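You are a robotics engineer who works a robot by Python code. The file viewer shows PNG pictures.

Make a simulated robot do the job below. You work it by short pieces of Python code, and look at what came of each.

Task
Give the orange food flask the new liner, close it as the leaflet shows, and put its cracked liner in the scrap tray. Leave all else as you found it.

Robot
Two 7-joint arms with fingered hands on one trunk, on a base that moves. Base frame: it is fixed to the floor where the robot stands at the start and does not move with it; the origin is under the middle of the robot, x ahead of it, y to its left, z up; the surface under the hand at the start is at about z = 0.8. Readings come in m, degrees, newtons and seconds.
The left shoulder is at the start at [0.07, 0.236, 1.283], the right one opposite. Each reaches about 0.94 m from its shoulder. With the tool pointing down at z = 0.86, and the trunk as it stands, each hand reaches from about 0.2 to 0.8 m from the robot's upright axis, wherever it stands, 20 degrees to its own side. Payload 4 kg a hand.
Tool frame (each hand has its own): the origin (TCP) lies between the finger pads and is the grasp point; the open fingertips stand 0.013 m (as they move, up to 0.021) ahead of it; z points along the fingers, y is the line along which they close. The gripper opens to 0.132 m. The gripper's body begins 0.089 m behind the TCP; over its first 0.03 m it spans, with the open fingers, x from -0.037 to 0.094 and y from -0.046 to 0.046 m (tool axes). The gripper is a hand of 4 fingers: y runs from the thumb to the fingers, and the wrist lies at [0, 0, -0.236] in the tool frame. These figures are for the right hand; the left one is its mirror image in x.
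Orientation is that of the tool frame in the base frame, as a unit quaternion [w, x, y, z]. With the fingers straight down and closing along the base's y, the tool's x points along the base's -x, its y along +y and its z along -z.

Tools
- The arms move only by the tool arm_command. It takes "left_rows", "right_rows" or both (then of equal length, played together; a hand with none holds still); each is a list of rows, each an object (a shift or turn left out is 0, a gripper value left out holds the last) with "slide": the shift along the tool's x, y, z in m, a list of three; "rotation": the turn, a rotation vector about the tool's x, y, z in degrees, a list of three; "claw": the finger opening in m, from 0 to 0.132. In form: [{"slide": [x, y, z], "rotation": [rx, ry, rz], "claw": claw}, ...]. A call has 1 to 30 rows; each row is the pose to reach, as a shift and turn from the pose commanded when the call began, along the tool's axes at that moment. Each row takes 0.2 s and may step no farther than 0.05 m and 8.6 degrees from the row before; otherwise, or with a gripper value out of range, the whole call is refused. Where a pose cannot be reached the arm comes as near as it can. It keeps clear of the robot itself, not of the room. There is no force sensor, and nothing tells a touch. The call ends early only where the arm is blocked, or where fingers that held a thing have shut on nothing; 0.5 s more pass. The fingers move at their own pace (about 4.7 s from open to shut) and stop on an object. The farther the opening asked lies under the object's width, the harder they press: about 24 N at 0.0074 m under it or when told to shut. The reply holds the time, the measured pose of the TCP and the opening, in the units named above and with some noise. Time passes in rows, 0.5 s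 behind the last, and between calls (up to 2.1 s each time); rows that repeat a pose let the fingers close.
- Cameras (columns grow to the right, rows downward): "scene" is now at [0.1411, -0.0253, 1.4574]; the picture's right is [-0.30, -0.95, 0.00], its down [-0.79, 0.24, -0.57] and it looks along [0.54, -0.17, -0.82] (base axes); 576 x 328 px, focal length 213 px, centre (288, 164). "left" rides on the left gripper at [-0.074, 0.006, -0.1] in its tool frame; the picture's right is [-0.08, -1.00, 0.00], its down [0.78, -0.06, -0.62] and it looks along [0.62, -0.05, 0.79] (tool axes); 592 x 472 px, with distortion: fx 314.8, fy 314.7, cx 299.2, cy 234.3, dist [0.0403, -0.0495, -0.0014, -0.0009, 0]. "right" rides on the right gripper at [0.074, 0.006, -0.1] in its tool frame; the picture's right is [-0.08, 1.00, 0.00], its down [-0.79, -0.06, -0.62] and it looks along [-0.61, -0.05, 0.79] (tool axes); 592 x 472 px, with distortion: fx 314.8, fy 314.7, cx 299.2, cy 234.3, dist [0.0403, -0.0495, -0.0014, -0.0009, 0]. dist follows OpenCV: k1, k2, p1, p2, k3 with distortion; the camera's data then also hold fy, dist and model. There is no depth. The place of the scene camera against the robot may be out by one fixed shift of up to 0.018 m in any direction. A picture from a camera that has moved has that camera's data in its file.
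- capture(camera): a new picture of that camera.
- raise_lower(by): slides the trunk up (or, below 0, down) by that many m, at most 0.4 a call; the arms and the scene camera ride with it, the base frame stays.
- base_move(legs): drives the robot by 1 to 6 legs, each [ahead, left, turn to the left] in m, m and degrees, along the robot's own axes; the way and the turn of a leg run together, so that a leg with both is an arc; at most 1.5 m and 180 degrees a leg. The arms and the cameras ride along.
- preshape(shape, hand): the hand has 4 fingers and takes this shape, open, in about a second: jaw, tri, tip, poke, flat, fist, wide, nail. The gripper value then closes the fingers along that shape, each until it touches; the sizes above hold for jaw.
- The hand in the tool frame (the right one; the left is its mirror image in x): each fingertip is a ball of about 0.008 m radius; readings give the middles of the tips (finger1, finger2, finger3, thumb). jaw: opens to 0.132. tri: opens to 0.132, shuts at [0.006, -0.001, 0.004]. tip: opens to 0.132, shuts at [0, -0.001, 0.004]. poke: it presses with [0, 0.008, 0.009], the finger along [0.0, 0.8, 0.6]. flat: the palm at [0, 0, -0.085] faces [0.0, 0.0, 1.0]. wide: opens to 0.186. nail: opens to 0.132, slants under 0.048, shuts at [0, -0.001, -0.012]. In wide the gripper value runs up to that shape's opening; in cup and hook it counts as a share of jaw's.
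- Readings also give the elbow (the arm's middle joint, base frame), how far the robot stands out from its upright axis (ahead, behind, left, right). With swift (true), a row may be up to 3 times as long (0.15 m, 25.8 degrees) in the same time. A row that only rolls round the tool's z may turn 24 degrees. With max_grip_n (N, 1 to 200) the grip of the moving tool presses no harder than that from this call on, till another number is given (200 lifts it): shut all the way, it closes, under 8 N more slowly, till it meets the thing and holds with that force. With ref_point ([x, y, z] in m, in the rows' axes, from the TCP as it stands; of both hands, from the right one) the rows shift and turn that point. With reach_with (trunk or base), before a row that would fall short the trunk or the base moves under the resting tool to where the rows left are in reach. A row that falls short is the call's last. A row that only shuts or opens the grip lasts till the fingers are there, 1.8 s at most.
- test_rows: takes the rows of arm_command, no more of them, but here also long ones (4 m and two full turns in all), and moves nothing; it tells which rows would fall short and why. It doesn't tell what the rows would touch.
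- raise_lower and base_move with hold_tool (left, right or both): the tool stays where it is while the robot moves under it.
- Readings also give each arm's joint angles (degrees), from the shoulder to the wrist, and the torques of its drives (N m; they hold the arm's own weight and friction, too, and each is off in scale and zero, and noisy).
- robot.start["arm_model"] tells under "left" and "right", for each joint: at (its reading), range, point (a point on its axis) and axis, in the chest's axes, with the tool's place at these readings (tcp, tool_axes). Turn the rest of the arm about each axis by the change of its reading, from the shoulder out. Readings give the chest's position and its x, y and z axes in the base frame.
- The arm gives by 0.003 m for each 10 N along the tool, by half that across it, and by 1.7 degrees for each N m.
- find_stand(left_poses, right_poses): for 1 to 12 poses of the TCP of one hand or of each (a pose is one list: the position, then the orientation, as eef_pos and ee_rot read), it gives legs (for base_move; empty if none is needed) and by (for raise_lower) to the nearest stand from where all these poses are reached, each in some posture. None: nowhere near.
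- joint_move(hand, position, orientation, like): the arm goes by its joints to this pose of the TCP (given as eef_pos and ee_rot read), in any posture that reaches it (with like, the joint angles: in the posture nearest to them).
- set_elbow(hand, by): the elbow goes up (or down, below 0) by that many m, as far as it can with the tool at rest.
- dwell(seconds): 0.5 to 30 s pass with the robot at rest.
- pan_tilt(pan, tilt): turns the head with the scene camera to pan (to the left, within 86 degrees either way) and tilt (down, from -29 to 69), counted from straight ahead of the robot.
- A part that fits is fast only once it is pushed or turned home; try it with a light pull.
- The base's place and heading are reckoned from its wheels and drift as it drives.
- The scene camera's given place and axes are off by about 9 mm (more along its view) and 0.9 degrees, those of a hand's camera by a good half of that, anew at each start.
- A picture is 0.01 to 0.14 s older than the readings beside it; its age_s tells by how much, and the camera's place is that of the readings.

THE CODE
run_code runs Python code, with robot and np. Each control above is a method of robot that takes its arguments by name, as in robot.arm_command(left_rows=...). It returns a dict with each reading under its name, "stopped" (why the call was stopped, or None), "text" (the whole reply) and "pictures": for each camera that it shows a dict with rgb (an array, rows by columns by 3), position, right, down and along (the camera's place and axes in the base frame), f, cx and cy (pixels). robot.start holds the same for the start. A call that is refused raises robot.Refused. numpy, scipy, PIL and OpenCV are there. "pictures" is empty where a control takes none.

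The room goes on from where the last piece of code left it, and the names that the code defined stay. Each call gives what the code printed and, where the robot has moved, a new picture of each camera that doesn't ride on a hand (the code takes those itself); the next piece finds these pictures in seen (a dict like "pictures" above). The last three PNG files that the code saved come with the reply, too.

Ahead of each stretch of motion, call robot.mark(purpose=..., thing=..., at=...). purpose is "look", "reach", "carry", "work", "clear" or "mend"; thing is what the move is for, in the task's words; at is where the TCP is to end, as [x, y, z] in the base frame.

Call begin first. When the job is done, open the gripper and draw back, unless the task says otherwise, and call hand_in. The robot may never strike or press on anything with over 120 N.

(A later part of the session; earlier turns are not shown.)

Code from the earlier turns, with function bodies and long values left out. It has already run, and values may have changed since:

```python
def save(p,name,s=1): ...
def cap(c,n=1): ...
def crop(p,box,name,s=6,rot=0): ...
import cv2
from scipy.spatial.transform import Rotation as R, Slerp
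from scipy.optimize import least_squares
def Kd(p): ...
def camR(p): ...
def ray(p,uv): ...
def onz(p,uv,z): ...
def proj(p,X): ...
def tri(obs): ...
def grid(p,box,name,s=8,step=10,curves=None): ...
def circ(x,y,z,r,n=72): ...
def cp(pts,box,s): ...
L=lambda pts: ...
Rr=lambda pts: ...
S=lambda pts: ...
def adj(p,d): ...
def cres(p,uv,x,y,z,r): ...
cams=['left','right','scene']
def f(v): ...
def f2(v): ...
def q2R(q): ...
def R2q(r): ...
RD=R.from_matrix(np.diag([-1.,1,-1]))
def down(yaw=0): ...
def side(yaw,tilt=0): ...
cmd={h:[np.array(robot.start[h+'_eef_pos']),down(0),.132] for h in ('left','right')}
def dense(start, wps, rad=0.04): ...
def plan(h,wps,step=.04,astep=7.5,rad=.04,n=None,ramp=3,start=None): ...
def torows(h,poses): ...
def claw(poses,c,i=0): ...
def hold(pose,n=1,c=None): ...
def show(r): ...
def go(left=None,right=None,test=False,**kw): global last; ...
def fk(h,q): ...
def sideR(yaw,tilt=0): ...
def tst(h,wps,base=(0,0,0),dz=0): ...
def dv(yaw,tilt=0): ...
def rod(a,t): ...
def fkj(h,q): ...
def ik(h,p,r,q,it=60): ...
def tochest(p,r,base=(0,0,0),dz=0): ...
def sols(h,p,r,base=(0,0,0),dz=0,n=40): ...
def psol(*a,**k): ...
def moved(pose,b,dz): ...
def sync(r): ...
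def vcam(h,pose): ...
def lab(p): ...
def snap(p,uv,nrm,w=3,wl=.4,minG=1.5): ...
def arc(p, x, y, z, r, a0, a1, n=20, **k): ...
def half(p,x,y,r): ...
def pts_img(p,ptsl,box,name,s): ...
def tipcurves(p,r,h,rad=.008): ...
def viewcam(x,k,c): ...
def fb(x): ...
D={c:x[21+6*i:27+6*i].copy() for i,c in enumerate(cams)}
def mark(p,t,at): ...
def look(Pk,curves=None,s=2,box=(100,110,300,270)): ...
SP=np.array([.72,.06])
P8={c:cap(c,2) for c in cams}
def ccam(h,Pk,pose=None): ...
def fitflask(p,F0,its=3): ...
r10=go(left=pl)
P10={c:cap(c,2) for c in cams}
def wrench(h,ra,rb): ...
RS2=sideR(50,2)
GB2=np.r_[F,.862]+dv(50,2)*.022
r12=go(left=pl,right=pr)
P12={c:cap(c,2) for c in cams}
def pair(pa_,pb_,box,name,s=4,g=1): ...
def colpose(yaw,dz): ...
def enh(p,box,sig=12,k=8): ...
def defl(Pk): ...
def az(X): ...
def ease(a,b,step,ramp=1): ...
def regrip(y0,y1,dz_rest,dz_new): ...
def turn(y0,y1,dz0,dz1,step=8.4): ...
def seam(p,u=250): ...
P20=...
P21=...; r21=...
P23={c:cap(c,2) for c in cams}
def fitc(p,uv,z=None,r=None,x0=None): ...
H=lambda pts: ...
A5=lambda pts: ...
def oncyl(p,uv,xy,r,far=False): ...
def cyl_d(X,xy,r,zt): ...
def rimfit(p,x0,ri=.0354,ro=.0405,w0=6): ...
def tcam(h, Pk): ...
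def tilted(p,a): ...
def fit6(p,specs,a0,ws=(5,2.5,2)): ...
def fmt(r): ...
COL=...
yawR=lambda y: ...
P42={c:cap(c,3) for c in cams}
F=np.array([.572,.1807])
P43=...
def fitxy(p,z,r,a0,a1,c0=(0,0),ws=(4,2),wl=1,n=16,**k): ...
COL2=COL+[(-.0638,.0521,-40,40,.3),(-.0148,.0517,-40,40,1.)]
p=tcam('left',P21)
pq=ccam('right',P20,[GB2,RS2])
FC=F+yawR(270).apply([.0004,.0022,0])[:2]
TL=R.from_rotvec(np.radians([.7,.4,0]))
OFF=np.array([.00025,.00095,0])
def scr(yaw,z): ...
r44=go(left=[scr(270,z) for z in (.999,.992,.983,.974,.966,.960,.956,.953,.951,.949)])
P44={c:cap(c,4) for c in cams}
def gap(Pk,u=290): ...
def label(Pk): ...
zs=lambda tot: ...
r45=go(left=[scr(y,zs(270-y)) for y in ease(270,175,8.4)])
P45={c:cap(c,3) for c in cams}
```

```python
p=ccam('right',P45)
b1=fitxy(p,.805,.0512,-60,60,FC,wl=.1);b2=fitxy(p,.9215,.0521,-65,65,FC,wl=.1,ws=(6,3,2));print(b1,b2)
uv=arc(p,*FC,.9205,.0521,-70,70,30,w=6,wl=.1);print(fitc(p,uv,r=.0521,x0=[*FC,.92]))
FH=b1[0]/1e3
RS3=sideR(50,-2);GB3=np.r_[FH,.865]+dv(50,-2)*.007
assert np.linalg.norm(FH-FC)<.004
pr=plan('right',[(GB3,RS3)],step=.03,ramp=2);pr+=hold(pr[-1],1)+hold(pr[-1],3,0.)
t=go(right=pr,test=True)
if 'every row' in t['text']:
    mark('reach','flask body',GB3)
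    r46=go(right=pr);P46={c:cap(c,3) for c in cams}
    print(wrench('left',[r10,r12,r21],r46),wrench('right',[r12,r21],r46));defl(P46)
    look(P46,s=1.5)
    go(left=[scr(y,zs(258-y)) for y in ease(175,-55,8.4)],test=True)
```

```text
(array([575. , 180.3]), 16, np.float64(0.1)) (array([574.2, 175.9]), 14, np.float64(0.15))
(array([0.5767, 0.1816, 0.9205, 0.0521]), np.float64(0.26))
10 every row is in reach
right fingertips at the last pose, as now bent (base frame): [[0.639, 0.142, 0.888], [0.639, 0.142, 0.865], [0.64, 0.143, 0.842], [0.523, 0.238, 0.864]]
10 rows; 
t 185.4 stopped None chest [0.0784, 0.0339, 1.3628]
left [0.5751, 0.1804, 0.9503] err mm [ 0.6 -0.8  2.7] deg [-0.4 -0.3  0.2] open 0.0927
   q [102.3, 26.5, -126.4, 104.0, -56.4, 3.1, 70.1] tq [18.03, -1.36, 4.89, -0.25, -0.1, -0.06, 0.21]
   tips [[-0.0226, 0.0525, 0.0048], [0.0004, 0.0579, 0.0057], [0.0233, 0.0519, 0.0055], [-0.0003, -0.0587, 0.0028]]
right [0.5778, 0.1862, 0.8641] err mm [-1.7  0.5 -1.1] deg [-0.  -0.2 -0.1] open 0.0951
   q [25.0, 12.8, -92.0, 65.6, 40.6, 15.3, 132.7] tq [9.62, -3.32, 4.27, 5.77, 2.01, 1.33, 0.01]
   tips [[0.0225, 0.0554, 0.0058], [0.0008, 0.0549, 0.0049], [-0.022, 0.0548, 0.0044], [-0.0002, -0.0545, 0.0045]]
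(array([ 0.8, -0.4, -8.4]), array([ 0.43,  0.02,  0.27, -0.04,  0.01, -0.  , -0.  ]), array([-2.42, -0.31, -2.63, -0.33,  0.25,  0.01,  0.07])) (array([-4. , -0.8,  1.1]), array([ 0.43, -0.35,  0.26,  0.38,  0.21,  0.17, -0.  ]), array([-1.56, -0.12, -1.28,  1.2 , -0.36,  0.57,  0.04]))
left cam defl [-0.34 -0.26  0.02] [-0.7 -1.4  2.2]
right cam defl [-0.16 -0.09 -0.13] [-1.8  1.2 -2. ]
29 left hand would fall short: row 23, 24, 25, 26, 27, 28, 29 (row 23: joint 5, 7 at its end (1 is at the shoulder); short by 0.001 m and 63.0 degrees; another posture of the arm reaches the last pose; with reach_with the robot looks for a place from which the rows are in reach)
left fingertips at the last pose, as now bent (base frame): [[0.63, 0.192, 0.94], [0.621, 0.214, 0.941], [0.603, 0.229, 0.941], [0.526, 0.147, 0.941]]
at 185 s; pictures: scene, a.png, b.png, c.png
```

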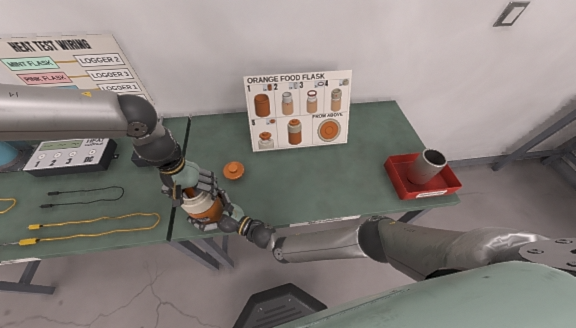

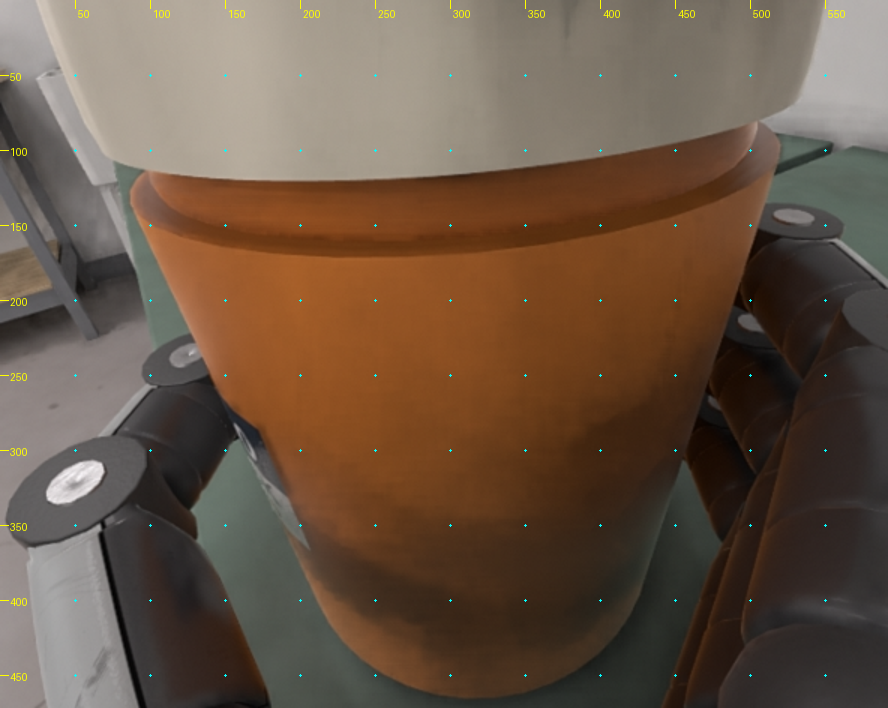

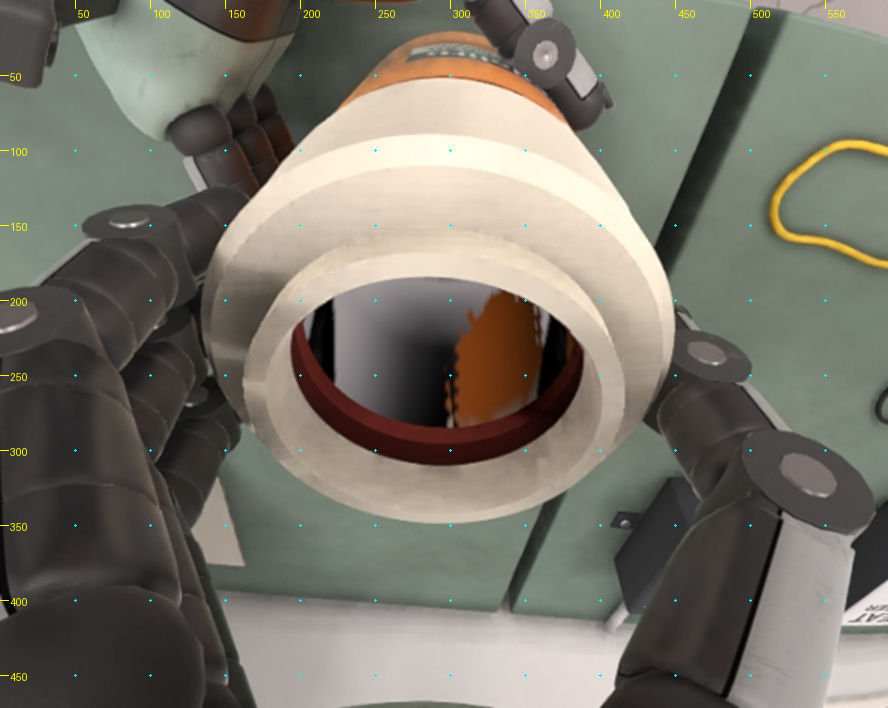

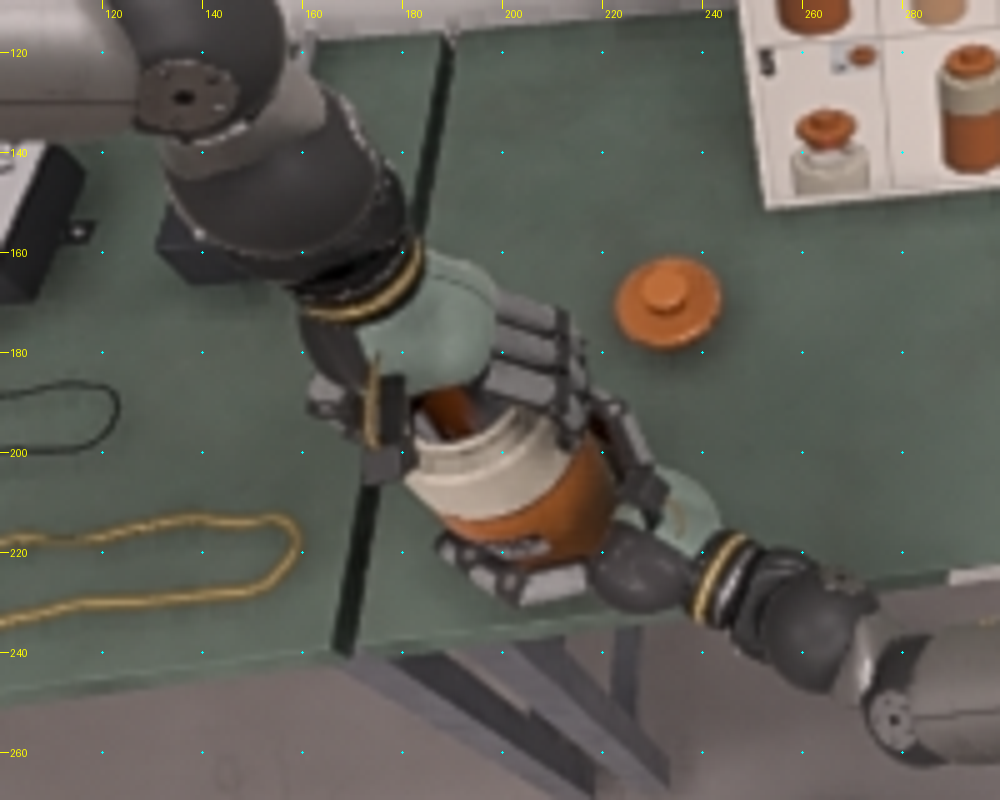

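```python
def torows(h,poses):
    p0,r0,_=cmd[h];rows=[];pv=np.zeros(3)
    for p,r,c in poses:
        rv=(r0.inv()*r).as_rotvec(degrees=True);n=np.linalg.norm(rv)
        if n>1e-6: rv=min((rv,rv*(n-360)/n),key=lambda a:np.linalg.norm(a-pv))
        pv=rv
        row={'slide':[float(x) for x in r0.inv().apply(np.array(p)-p0)],'rotation':[float(x) for x in rv]}
        if c is not None: row['claw']=float(c)
        rows.append(row)
    return rows
F=FC.copy()
rad=az(onz(adj(P46['left'],D['left']),[(28,50),(20,58),(38,10)],.95));print(rad)
zs=lambda tot:.9497-.004*tot/360
pl=[scr(y,zs(258-y)) for y in ease(175,-55,8.4)]
t=go(left=pl,test=True)
if rad[:,1].min()>.086 and 'every row' in t['text']:
    mark('work','collar of the flask',(*FC,.943))
    r47=go(left=pl);P47={c:cap(c,3) for c in cams}
    print(wrench('left',[r10,r12,r21],r47),wrench('right',[r46],r47));defl(P47);print(seam(P46['right']),seam(P47['right']))
    print(fmt(fit6(tcam('left',P47),COL2,[0,0.001,.032,0,0],ws=(3,2,2))))
    look(P47,s=1.5)
```

```text
[[232.535   0.096]
 [234.714   0.098]
 [225.257   0.097]]
29 every row is in reach
left fingertips at the last pose, as now bent (base frame): [[0.63, 0.192, 0.941], [0.621, 0.213, 0.942], [0.603, 0.229, 0.942], [0.526, 0.147, 0.942]]
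29 rows; 
t 191.6 stopped None chest [0.0785, 0.0339, 1.3628]
left [0.5736, 0.1807, 0.9476] err mm [0.3 0.7 1.4] deg [ 0.3 -0.3 -0.2] open 0.0927
   q [105.7, 22.1, -132.1, 104.3, -52.6, 4.8, -156.8] tq [19.08, -1.2, 5.03, -0.6, -0.1, 0.03, 0.08]
   tips [[-0.0226, 0.0525, 0.0048], [0.0004, 0.0579, 0.0057], [0.0233, 0.0519, 0.0055], [-0.0003, -0.0587, 0.0028]]
right [0.5782, 0.1863, 0.8641] err mm [-1.3  0.6 -1.1] deg [-0.  -0.2 -0.2] open 0.0945
   q [24.9, 12.8, -92.0, 65.5, 40.6, 15.3, 132.7] tq [10.76, -3.97, 4.29, 5.06, 2.28, 1.23, 0.2]
   tips [[0.024, 0.0555, 0.006], [0.0001, 0.0553, 0.0047], [-0.022, 0.0548, 0.0044], [-0.0002, -0.0545, 0.0045]]
(array([ 0.8,  0.1, -6.4]), array([ 0.43,  0.03,  0.24, -0.06, -0.  , -0.01, -0.  ]), array([-1.37, -0.15, -2.49, -0.68,  0.25,  0.1 , -0.06])) (array([ 1.4,  0.4, -0.1]), array([ 0.43, -0.35,  0.26,  0.38,  0.21,  0.17, -0.  ]), array([ 1.14, -0.65,  0.02, -0.71,  0.27, -0.1 ,  0.19]))
left cam defl [ 0.26 -0.42 -0.49] [-1.4 -0.8  2.7]
right cam defl [-0.17 -0.1  -0.24] [-1.5  1.3 -2. ]
120 141
mm [ 0.1  1.3 32.3] deg [-0.7  0.2] res 0.50
at 192 s; pictures: scene, a.png, b.png, c.png
```

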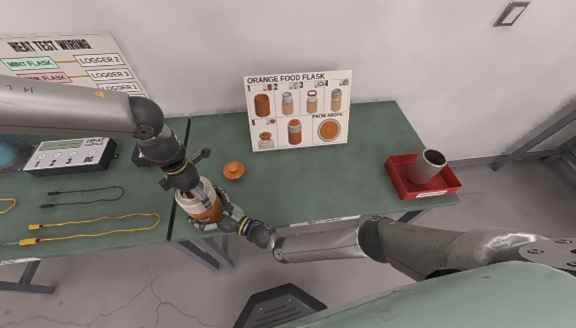

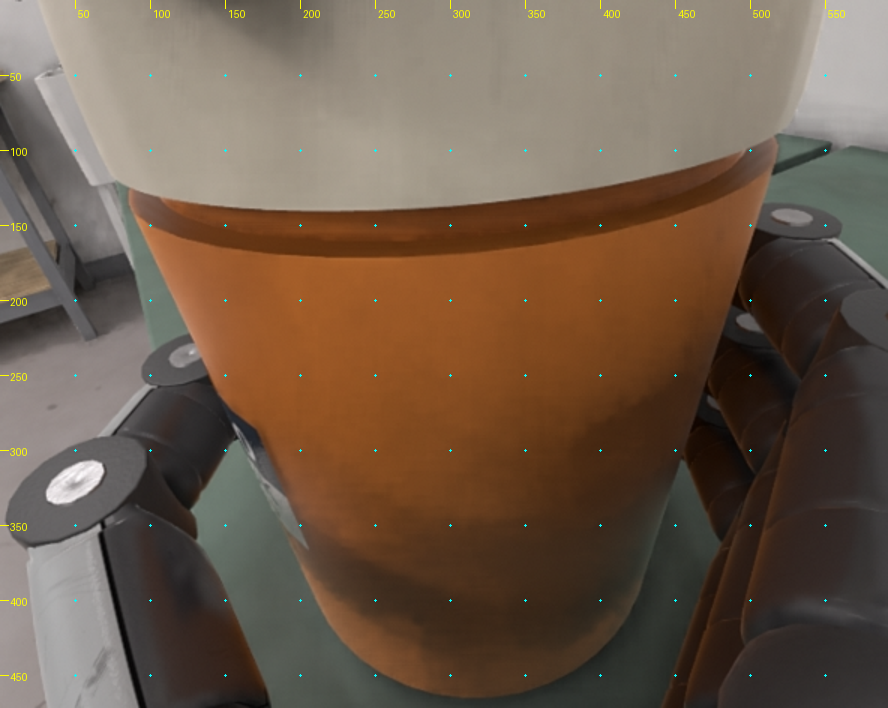

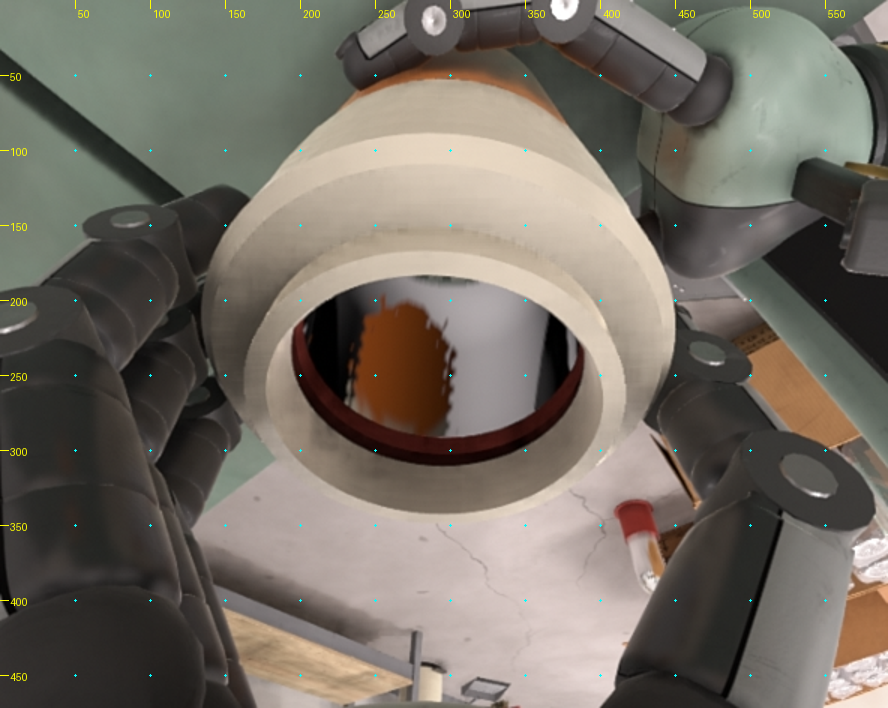

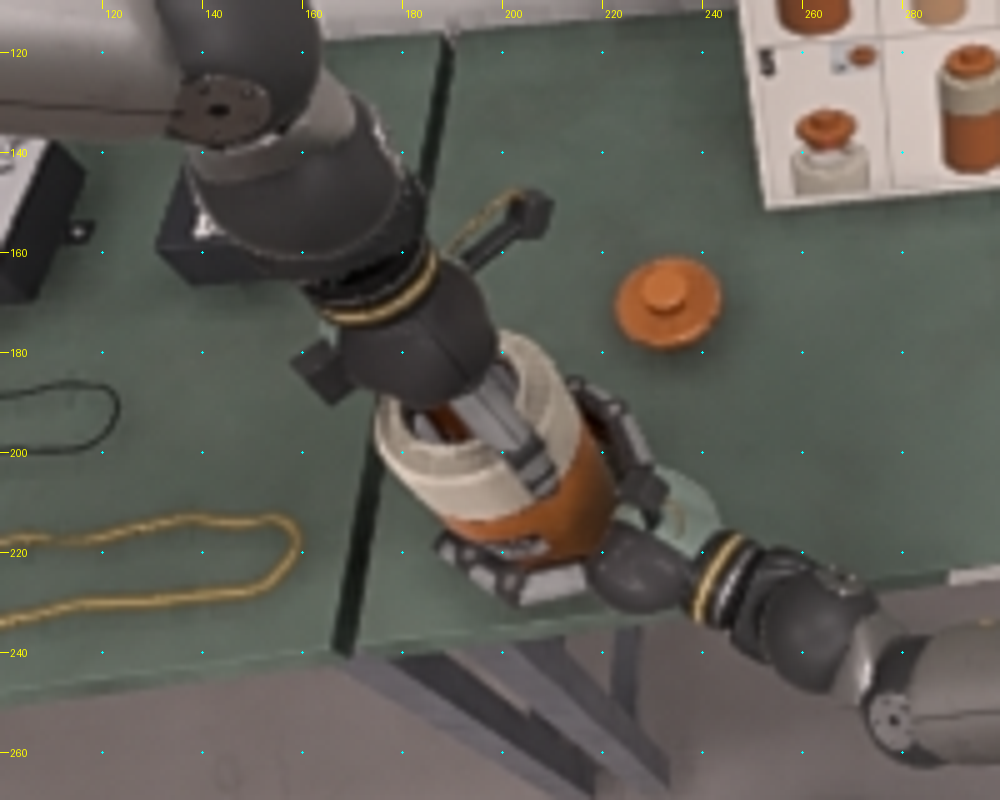

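```python
F=np.array([.5745,.1803])
def rewind(y0,y1,dz):
    c=cmd['left'];rows=[[c[0]+[0,0,.0012],c[1],None]];rows+=hold(rows[-1],1,.119)
    p0=np.r_[F,.945+dz];rows+=[[p0,down(y0+4),None]]
    rows+=[[p0,down(y),None] for y in ease(y0+4,y1-5,22)]
    q=colpose(y1,dz);rows+=[q]+hold(q,1)+hold(q,2,0.)
    return rows
try:
    r48=go(left=rewind(-55,185,.003))
except robot.Refused as e:
    print('refused',e);raise
P48={c:cap(c,2) for c in cams}
ys=ease(185,-50,8.4)
r49=go(left=[colpose(y,.0025-.004*(185-y)/360) for y in ys]);P49={c:cap(c,3) for c in cams}
print(wrench('left',[r10,r12,r21],r49),wrench('right',[r46],r49));defl(P49);print(seam(P48['right']),seam(P49['right']))
print(fmt(fit6(tcam('left',P49),COL2,[0,0.001,.032,0,0],ws=(3,2,2))))
look(P49,s=1.5)
```

```text
19 rows; 
t 198.6 stopped None chest [0.0792, 0.034, 1.3634]
left [0.5733, 0.1815, 0.9487] err mm [-1.1  0.2  0.7] deg [ 0.  -0.1 -0.3] open 0.0952
   q [89.6, 31.1, -107.7, 101.1, -72.5, -4.0, 74.1] tq [20.22, -0.48, 8.24, 0.57, -0.05, -0.04, 0.15]
   tips [[-0.0234, 0.0544, 0.0045], [-0.0004, 0.0594, 0.006], [0.0231, 0.0546, 0.0058], [0.0001, -0.0561, 0.0043]]
right [0.578, 0.1864, 0.8641] err mm [-1.5  0.7 -1.1] deg [ 0.1 -0.2  0. ] open 0.0945
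   q [25.1, 12.9, -92.1, 65.8, 40.6, 15.2, 132.7] tq [10.53, -3.29, 4.39, 5.18, 2.14, 1.0, -0.06]
   tips [[0.024, 0.0555, 0.006], [0.0001, 0.0553, 0.0047], [-0.022, 0.0548, 0.0044], [-0.0002, -0.0545, 0.0045]]
29 rows; 
t 204.7 stopped None chest [0.0784, 0.035, 1.3631]
left [0.5736, 0.1789, 0.9453] err mm [-0.1 -0.8  0.4] deg [-0.  -0.1  0.1] open 0.0942
   q [103.6, 23.8, -129.6, 103.3, -54.2, 4.7, -153.4] tq [21.09, -0.18, 5.56, -1.58, -0.12, -0.87, 0.03]
   tips [[-0.0234, 0.0544, 0.0045], [-0.0002, 0.0573, 0.0062], [0.0236, 0.0529, 0.0048], [-0.0002, -0.0569, 0.0038]]
right [0.578, 0.1867, 0.8639] err mm [-1.5  1.  -1.3] deg [-0.  -0.2 -0.1] open 0.0944
   q [24.9, 12.6, -92.0, 65.2, 40.6, 15.4, 132.8] tq [10.35, -3.71, 3.82, 4.89, 1.91, 1.23, 0.05]
   tips [[0.024, 0.0555, 0.006], [0.0001, 0.0553, 0.0047], [-0.022, 0.0548, 0.0044], [-0.0002, -0.0545, 0.0045]]
(array([ 3.8,  0.8, -4.9]), array([ 0.43,  0.02,  0.25, -0.05,  0.  , -0.  , -0.  ]), array([ 0.64,  0.87, -1.96, -1.66,  0.23, -0.8 , -0.11])) (array([ 0.8,  0.6, -0.9]), array([ 0.43, -0.35,  0.26,  0.38,  0.21,  0.17, -0.  ]), array([ 0.73, -0.39, -0.45, -0.88, -0.1 , -0.1 ,  0.04]))
left cam defl [ 0.07 -0.   -0.02] [-0.8  0.6  0.5]
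right cam defl [-0.06 -0.07 -0.11] [-1.6  1.8 -0.7]
141 159
mm [ 0.1  1.3 32.7] deg [0.  0.8] res 0.28
at 205 s; pictures: scene, a.png, b.png, c.png
```

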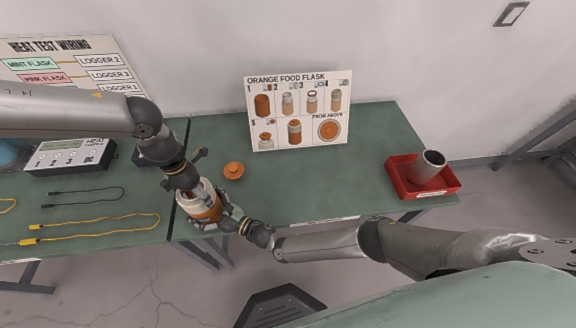

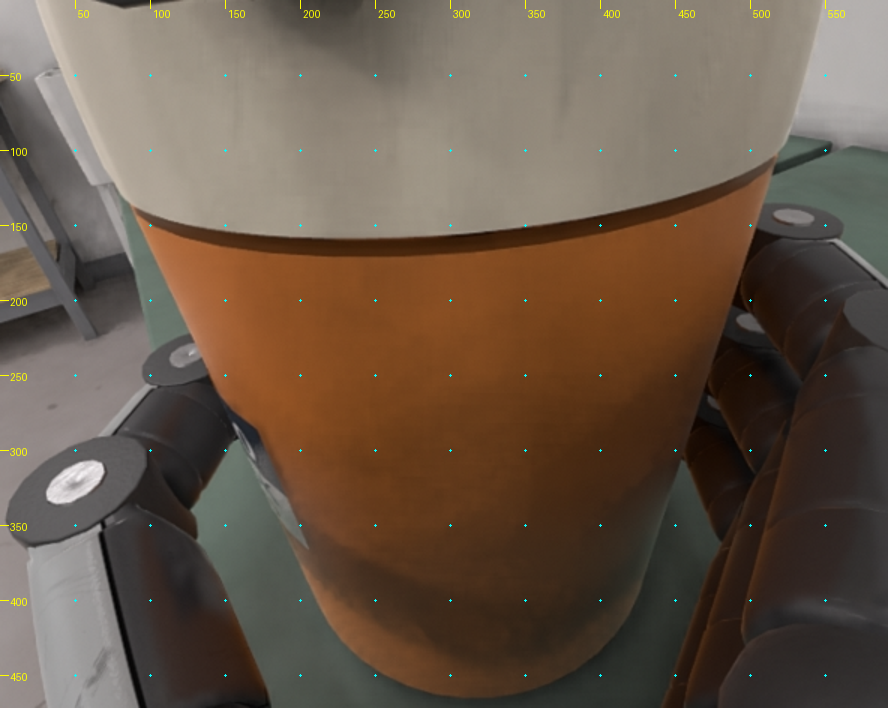

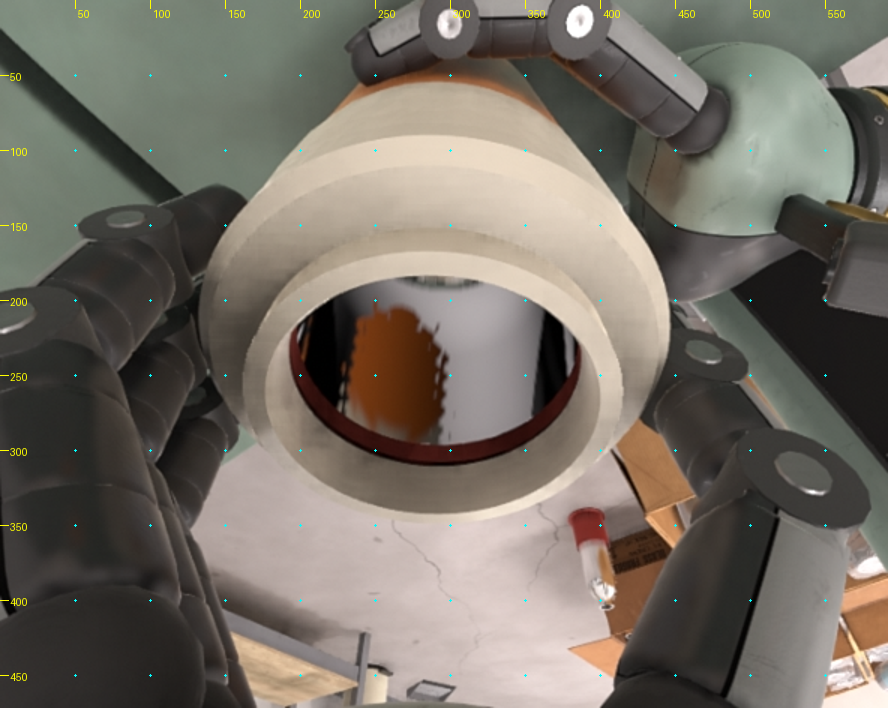

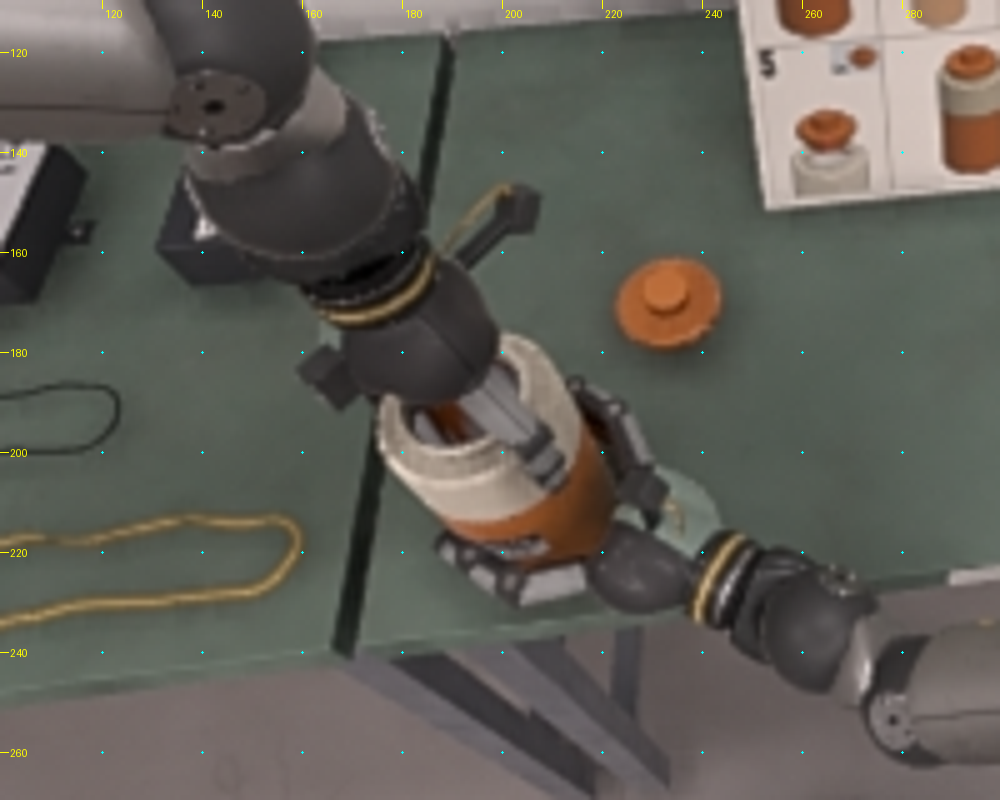

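```python
r50=go(left=rewind(-50,185,.0003))
ys=ease(185,30,8.4)
r51=go(left=[colpose(y,.0-.004*(185-y)/360) for y in ys]);P51={c:cap(c,3) for c in cams}
print(wrench('left',[r10,r12,r21],r51),wrench('right',[r46],r51));defl(P51);print(seam(P51['right']))
print(fmt(fit6(tcam('left',P51),COL2,[0,0.001,.032,0,0],ws=(3,2,2))))
look(P51,s=1.5)
```

```text
19 rows; 
t 211.6 stopped None chest [0.0792, 0.0349, 1.3625]
left [0.5738, 0.1825, 0.9451] err mm [-0.6  1.2 -0.2] deg [-0.1  0.1 -0.1] open 0.0956
   q [88.2, 31.2, -106.3, 100.2, -73.2, -4.6, 73.3] tq [20.1, 0.05, 8.07, 0.99, -0.21, -0.06, 0.16]
   tips [[-0.0226, 0.0549, 0.0047], [-0.0003, 0.0591, 0.0062], [0.0233, 0.0522, 0.0062], [0.0005, -0.0565, 0.0037]]
right [0.5775, 0.1867, 0.8638] err mm [-2.   1.  -1.4] deg [ 0.  -0.1  0. ] open 0.0944
   q [25.1, 12.9, -92.1, 65.8, 40.6, 15.2, 132.7] tq [10.51, -3.04, 4.52, 4.9, 2.14, 0.94, 0.02]
   tips [[0.024, 0.0555, 0.006], [0.0001, 0.0553, 0.0047], [-0.022, 0.0548, 0.0044], [-0.0002, -0.0545, 0.0045]]
20 rows; 
t 216.0 stopped None chest [0.079, 0.0349, 1.363]
left [0.5748, 0.1781, 0.9428] err mm [-0.2 -1.3 -0.5] deg [-0.   0.1 -0.1] open 0.0952
   q [102.0, 24.6, -127.4, 102.6, -56.3, 4.0, -74.6] tq [21.23, -0.84, 5.65, -1.57, -0.55, -0.51, -0.18]
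   tips [[-0.0226, 0.0549, 0.0047], [-0.0003, 0.0591, 0.0062], [0.0233, 0.0522, 0.0062], [0.0005, -0.0565, 0.0037]]
right [0.5781, 0.187, 0.864] err mm [-1.4  1.3 -1.2] deg [-0.  -0.2 -0.4] open 0.0934
   q [24.9, 12.7, -92.0, 65.6, 40.8, 15.1, 132.6] tq [9.48, -2.18, 4.9, 4.86, 2.29, 0.91, 0.08]
   tips [[0.0234, 0.0548, 0.0046], [0.0001, 0.0553, 0.0047], [-0.022, 0.0548, 0.0044], [-0.0002, -0.0545, 0.0045]]
(array([ 2.4,  1.7, -2.6]), array([ 0.43,  0.02,  0.26, -0.04, -0.  , -0.  , -0.  ]), array([ 0.78,  0.21, -1.87, -1.65, -0.2 , -0.44, -0.32])) (array([ 1. , -1.5, -0.7]), array([ 0.43, -0.35,  0.26,  0.38,  0.21,  0.17, -0.  ]), array([-0.14,  1.14,  0.63, -0.91,  0.28, -0.42,  0.07]))
left cam defl [-0.03  0.12 -0.11] [-1.3 -1.   0.9]
right cam defl [-0.11 -0.1  -0.36] [-0.2  1.8 -1.3]
170
mm [ 0.6  1.2 32.7] deg [0.2 0.2] res 0.30
at 216 s; pictures: scene, a.png, b.png, c.png
```

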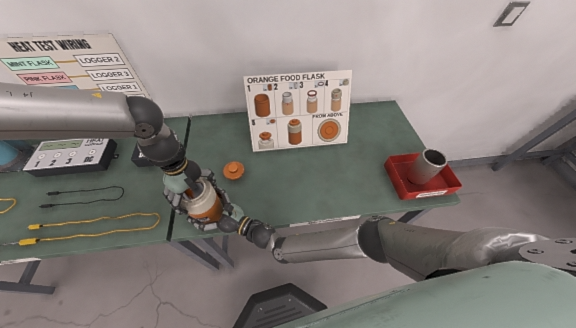

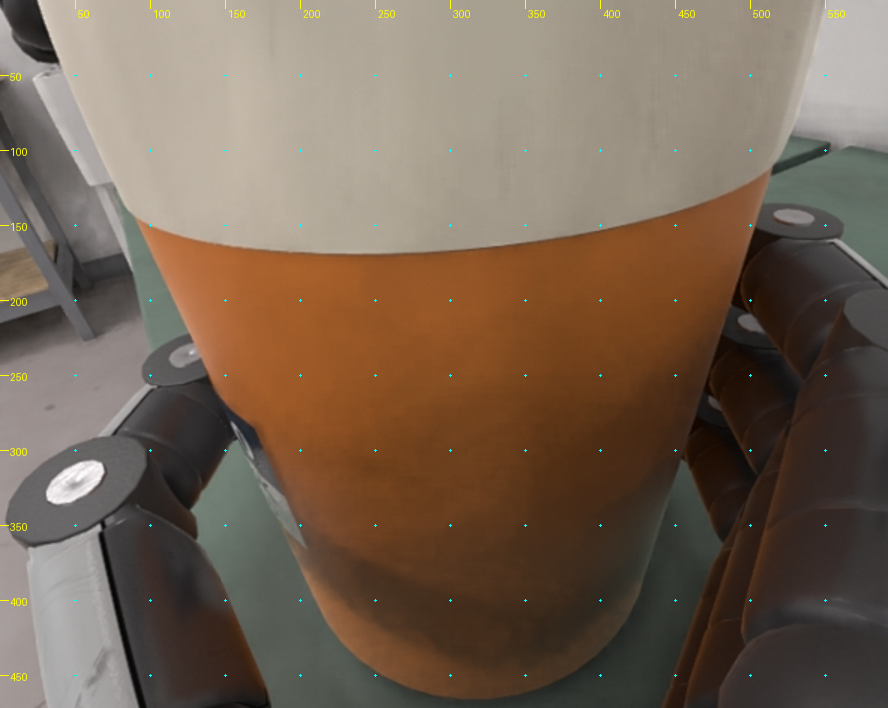

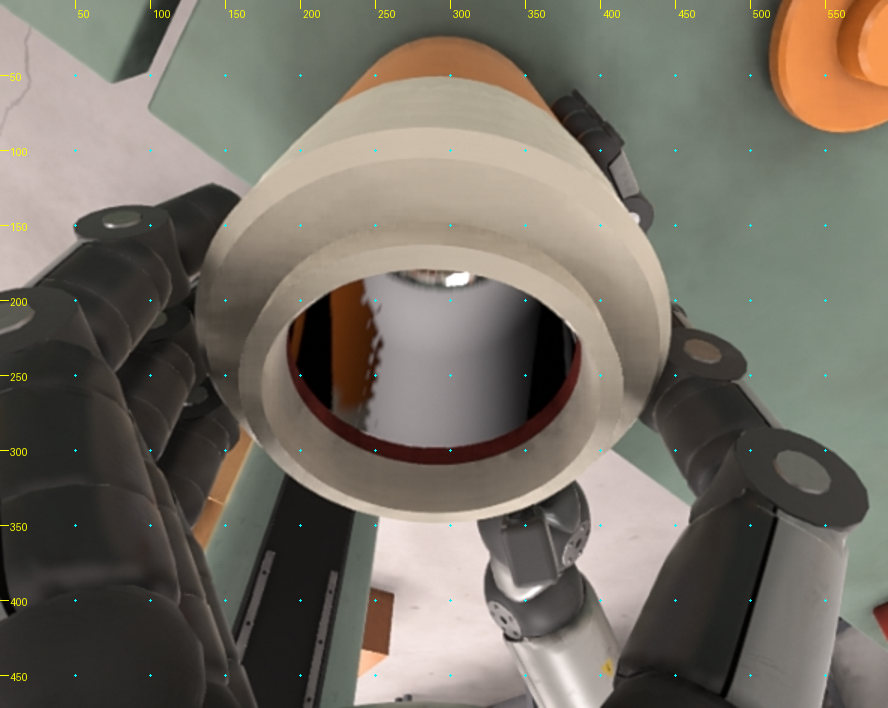

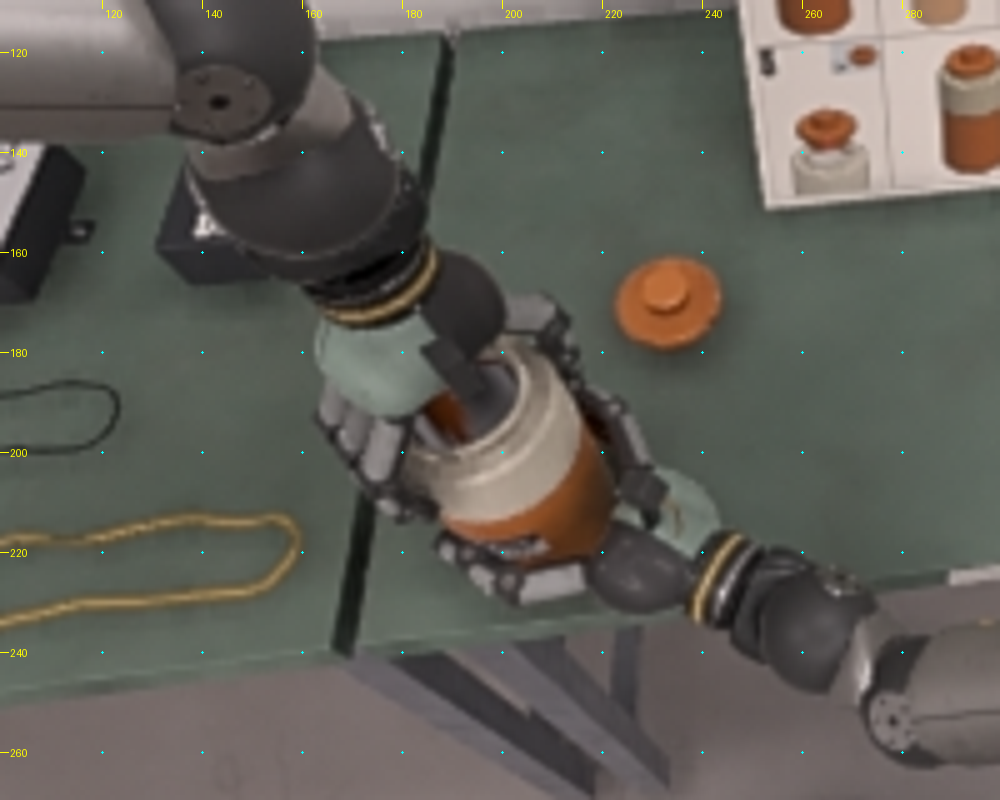

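```python
def label2(Pk):
    g=Pk['right']['rgb'].astype(np.float32);t=P49['right']['rgb'].astype(np.float32)[325:372,190:218]
    m=cv2.matchTemplate(g[290:400,150:260],t,cv2.TM_CCOEFF_NORMED);_,mx,_,loc=cv2.minMaxLoc(m);return (loc[0]-40,loc[1]-35),round(mx,2)
print(label2(P51));y=30
for st in (16,9,6):
    r52=go(left=[colpose(a,-.002) for a in ease(y,y-st,5)]);y-=st;P52={c:cap(c,3) for c in cams}
    tq=r52['left_joint torques'][6]-.15;lb=label2(P52);print('yaw',y,'tq',tq,lb,seam(P52['right']));defl(P52)
    if tq<-.85 or abs(lb[0][0])>4 or lb[1]<.8:break
look(P52,s=1.5)
```

```text
((-1, 0), 0.99)
5 rows; 
t 217.2 stopped None chest [0.0792, 0.0349, 1.3644]
left [0.5744, 0.1786, 0.9428] err mm [-0.3 -0.7 -0.2] deg [-0.1  0.2  0.8] open 0.0948
   q [101.4, 25.0, -126.6, 102.5, -56.9, 3.7, -90.0] tq [21.65, -1.13, 5.43, -1.01, -0.84, -0.47, -0.5]
   tips [[-0.0226, 0.0549, 0.0047], [-0.0003, 0.0591, 0.0062], [0.0233, 0.0522, 0.0062], [0.0006, -0.0578, 0.0035]]
right [0.5784, 0.1869, 0.864] err mm [-1.1  1.2 -1.2] deg [-0.1 -0.1 -0.8] open 0.093
   q [24.6, 12.4, -91.8, 65.4, 41.2, 14.8, 132.4] tq [9.44, -2.12, 3.98, 4.56, 1.94, 0.9, 0.12]
   tips [[0.0234, 0.0548, 0.0046], [0.0001, 0.0553, 0.0047], [-0.022, 0.0548, 0.0044], [-0.0008, -0.0561, 0.0041]]
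yaw 14 tq -0.65 ((-2, 0), 0.98) 169
left cam defl [-0.1   0.28  0.83] [-2.   0.5  1.1]
right cam defl [-0.18 -0.12 -1.03] [-0.6  2.3 -1.2]
3 rows; 
t 218.0 stopped None chest [0.0792, 0.0348, 1.3644]
left [0.5744, 0.1785, 0.9427] err mm [-0.2 -0.8 -0.3] deg [-0.2 -0.   1.3] open 0.0948
   q [102.1, 24.7, -127.7, 102.8, -55.9, 3.8, -98.1] tq [21.69, -1.04, 6.16, -1.34, -0.59, -0.89, -0.81]
   tips [[-0.0226, 0.0549, 0.0047], [-0.0003, 0.0591, 0.0062], [0.0236, 0.0531, 0.0053], [0.0006, -0.0578, 0.0035]]
right [0.5796, 0.1866, 0.8643] err mm [ 0.1  0.9 -0.9] deg [-0.1 -0.1 -1.2] open 0.0924
   q [24.5, 12.4, -91.7, 65.4, 41.4, 14.6, 132.3] tq [9.12, -2.47, 3.73, 4.91, 1.56, 1.25, 0.1]
   tips [[0.0234, 0.0548, 0.0046], [0.0001, 0.0553, 0.0047], [-0.022, 0.0548, 0.0044], [-0.0008, -0.0561, 0.0041]]
yaw 5 tq -0.9600000000000001 ((-4, -2), 0.97) 170
left cam defl [-0.16  0.01  1.08] [-0.2  0.8  0. ]
right cam defl [-0.27 -0.11 -1.26] [-2.   2.5 -1.3]
at 218 s; pictures: scene, a.png, b.png, c.png
```

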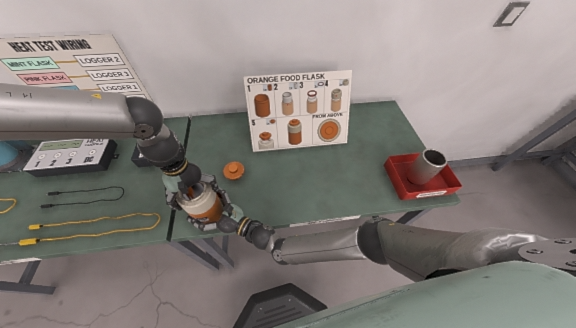

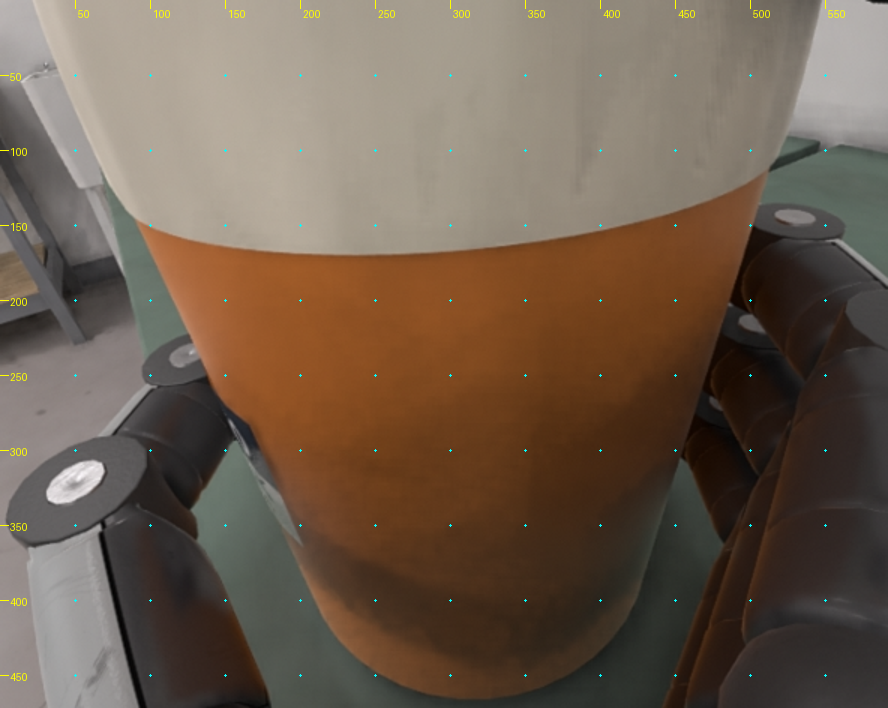

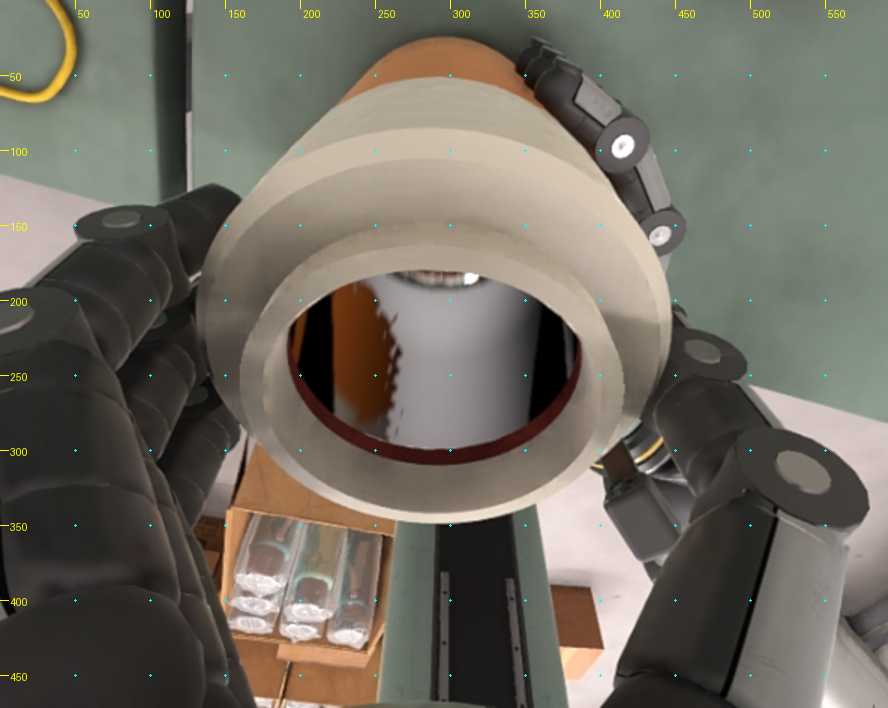

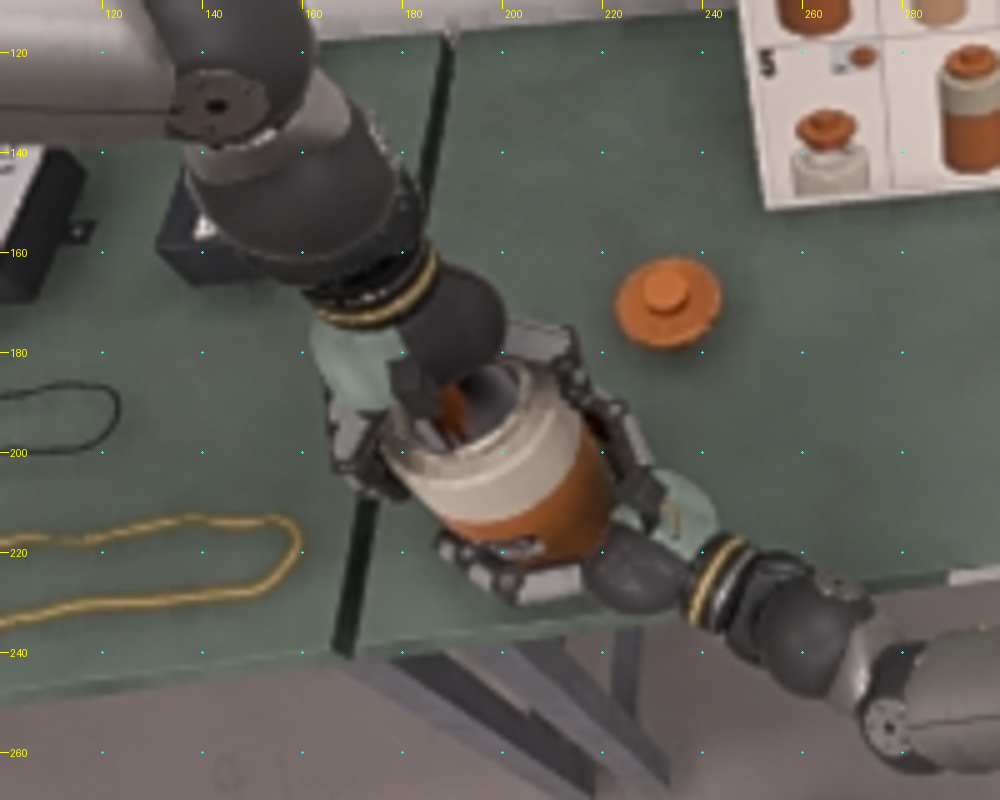

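```python
r53=go(left=[colpose(a,-.002) for a in (3,1)]);P53={c:cap(c,3) for c in cams}
print('tq',r53['left_joint torques'][6]-.15,label2(P53));defl(P53)
STO=[(0,.0166,0,352,1.),(-.0186,.0399,90,270,.2)]
p=ccam('left',P8,[np.r_[SP,.8392]+[-.0008,0,.0013],RD]);print(fmt(fit6(p,STO,[SP[0]-.001,SP[1]+.009,.84,0,0],ws=(6,3,2))))
uv=arc(p,SP[0]-.001,SP[1]+.009,.8225,.0399,60,300,30,w=6,wl=.1);print(fitc(p,uv,r=.0399,x0=[*SP,.82]))
pair(P12['left'],P53['left'],(130,20,450,355),'a.png',3)
```

```text
2 rows; 
t 218.9 stopped None chest [0.0793, 0.0349, 1.3644]
left [0.5748, 0.1783, 0.9427] err mm [ 0.3 -1.  -0.3] deg [-0.   0.2  2.2] open 0.095
   q [102.3, 24.3, -128.0, 102.5, -55.7, 4.4, -101.2] tq [21.42, -1.5, 5.98, -1.1, -0.79, -0.75, -1.37]
   tips [[-0.0226, 0.0549, 0.0047], [-0.0003, 0.0591, 0.0062], [0.0229, 0.0527, 0.0051], [0.0006, -0.0578, 0.0035]]
right [0.5807, 0.1872, 0.8655] err mm [1.2 1.5 0.3] deg [-0.1 -0.1 -2.6] open 0.0923
   q [24.0, 12.0, -91.4, 65.3, 42.2, 13.9, 131.8] tq [9.26, -2.87, 3.57, 4.58, 1.21, 1.63, 0.1]
   tips [[0.0234, 0.0548, 0.0046], [0.0001, 0.0553, 0.0047], [-0.022, 0.0548, 0.0044], [-0.0008, -0.0561, 0.0041]]
tq -1.52 ((-7, -3), 0.95)
left cam defl [-0.06  0.44  2.11] [-0.6  1.8 -0.5]
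right cam defl [-0.22 -0.19 -2.54] [-1.6  4.6 -0.4]
mm [722.5  71.4 842.8] deg [0.8 1.7] res 0.43
(array([0.7181, 0.0719, 0.8211, 0.0399]), np.float64(0.09))
at 219 s; pictures: scene, a.png
```

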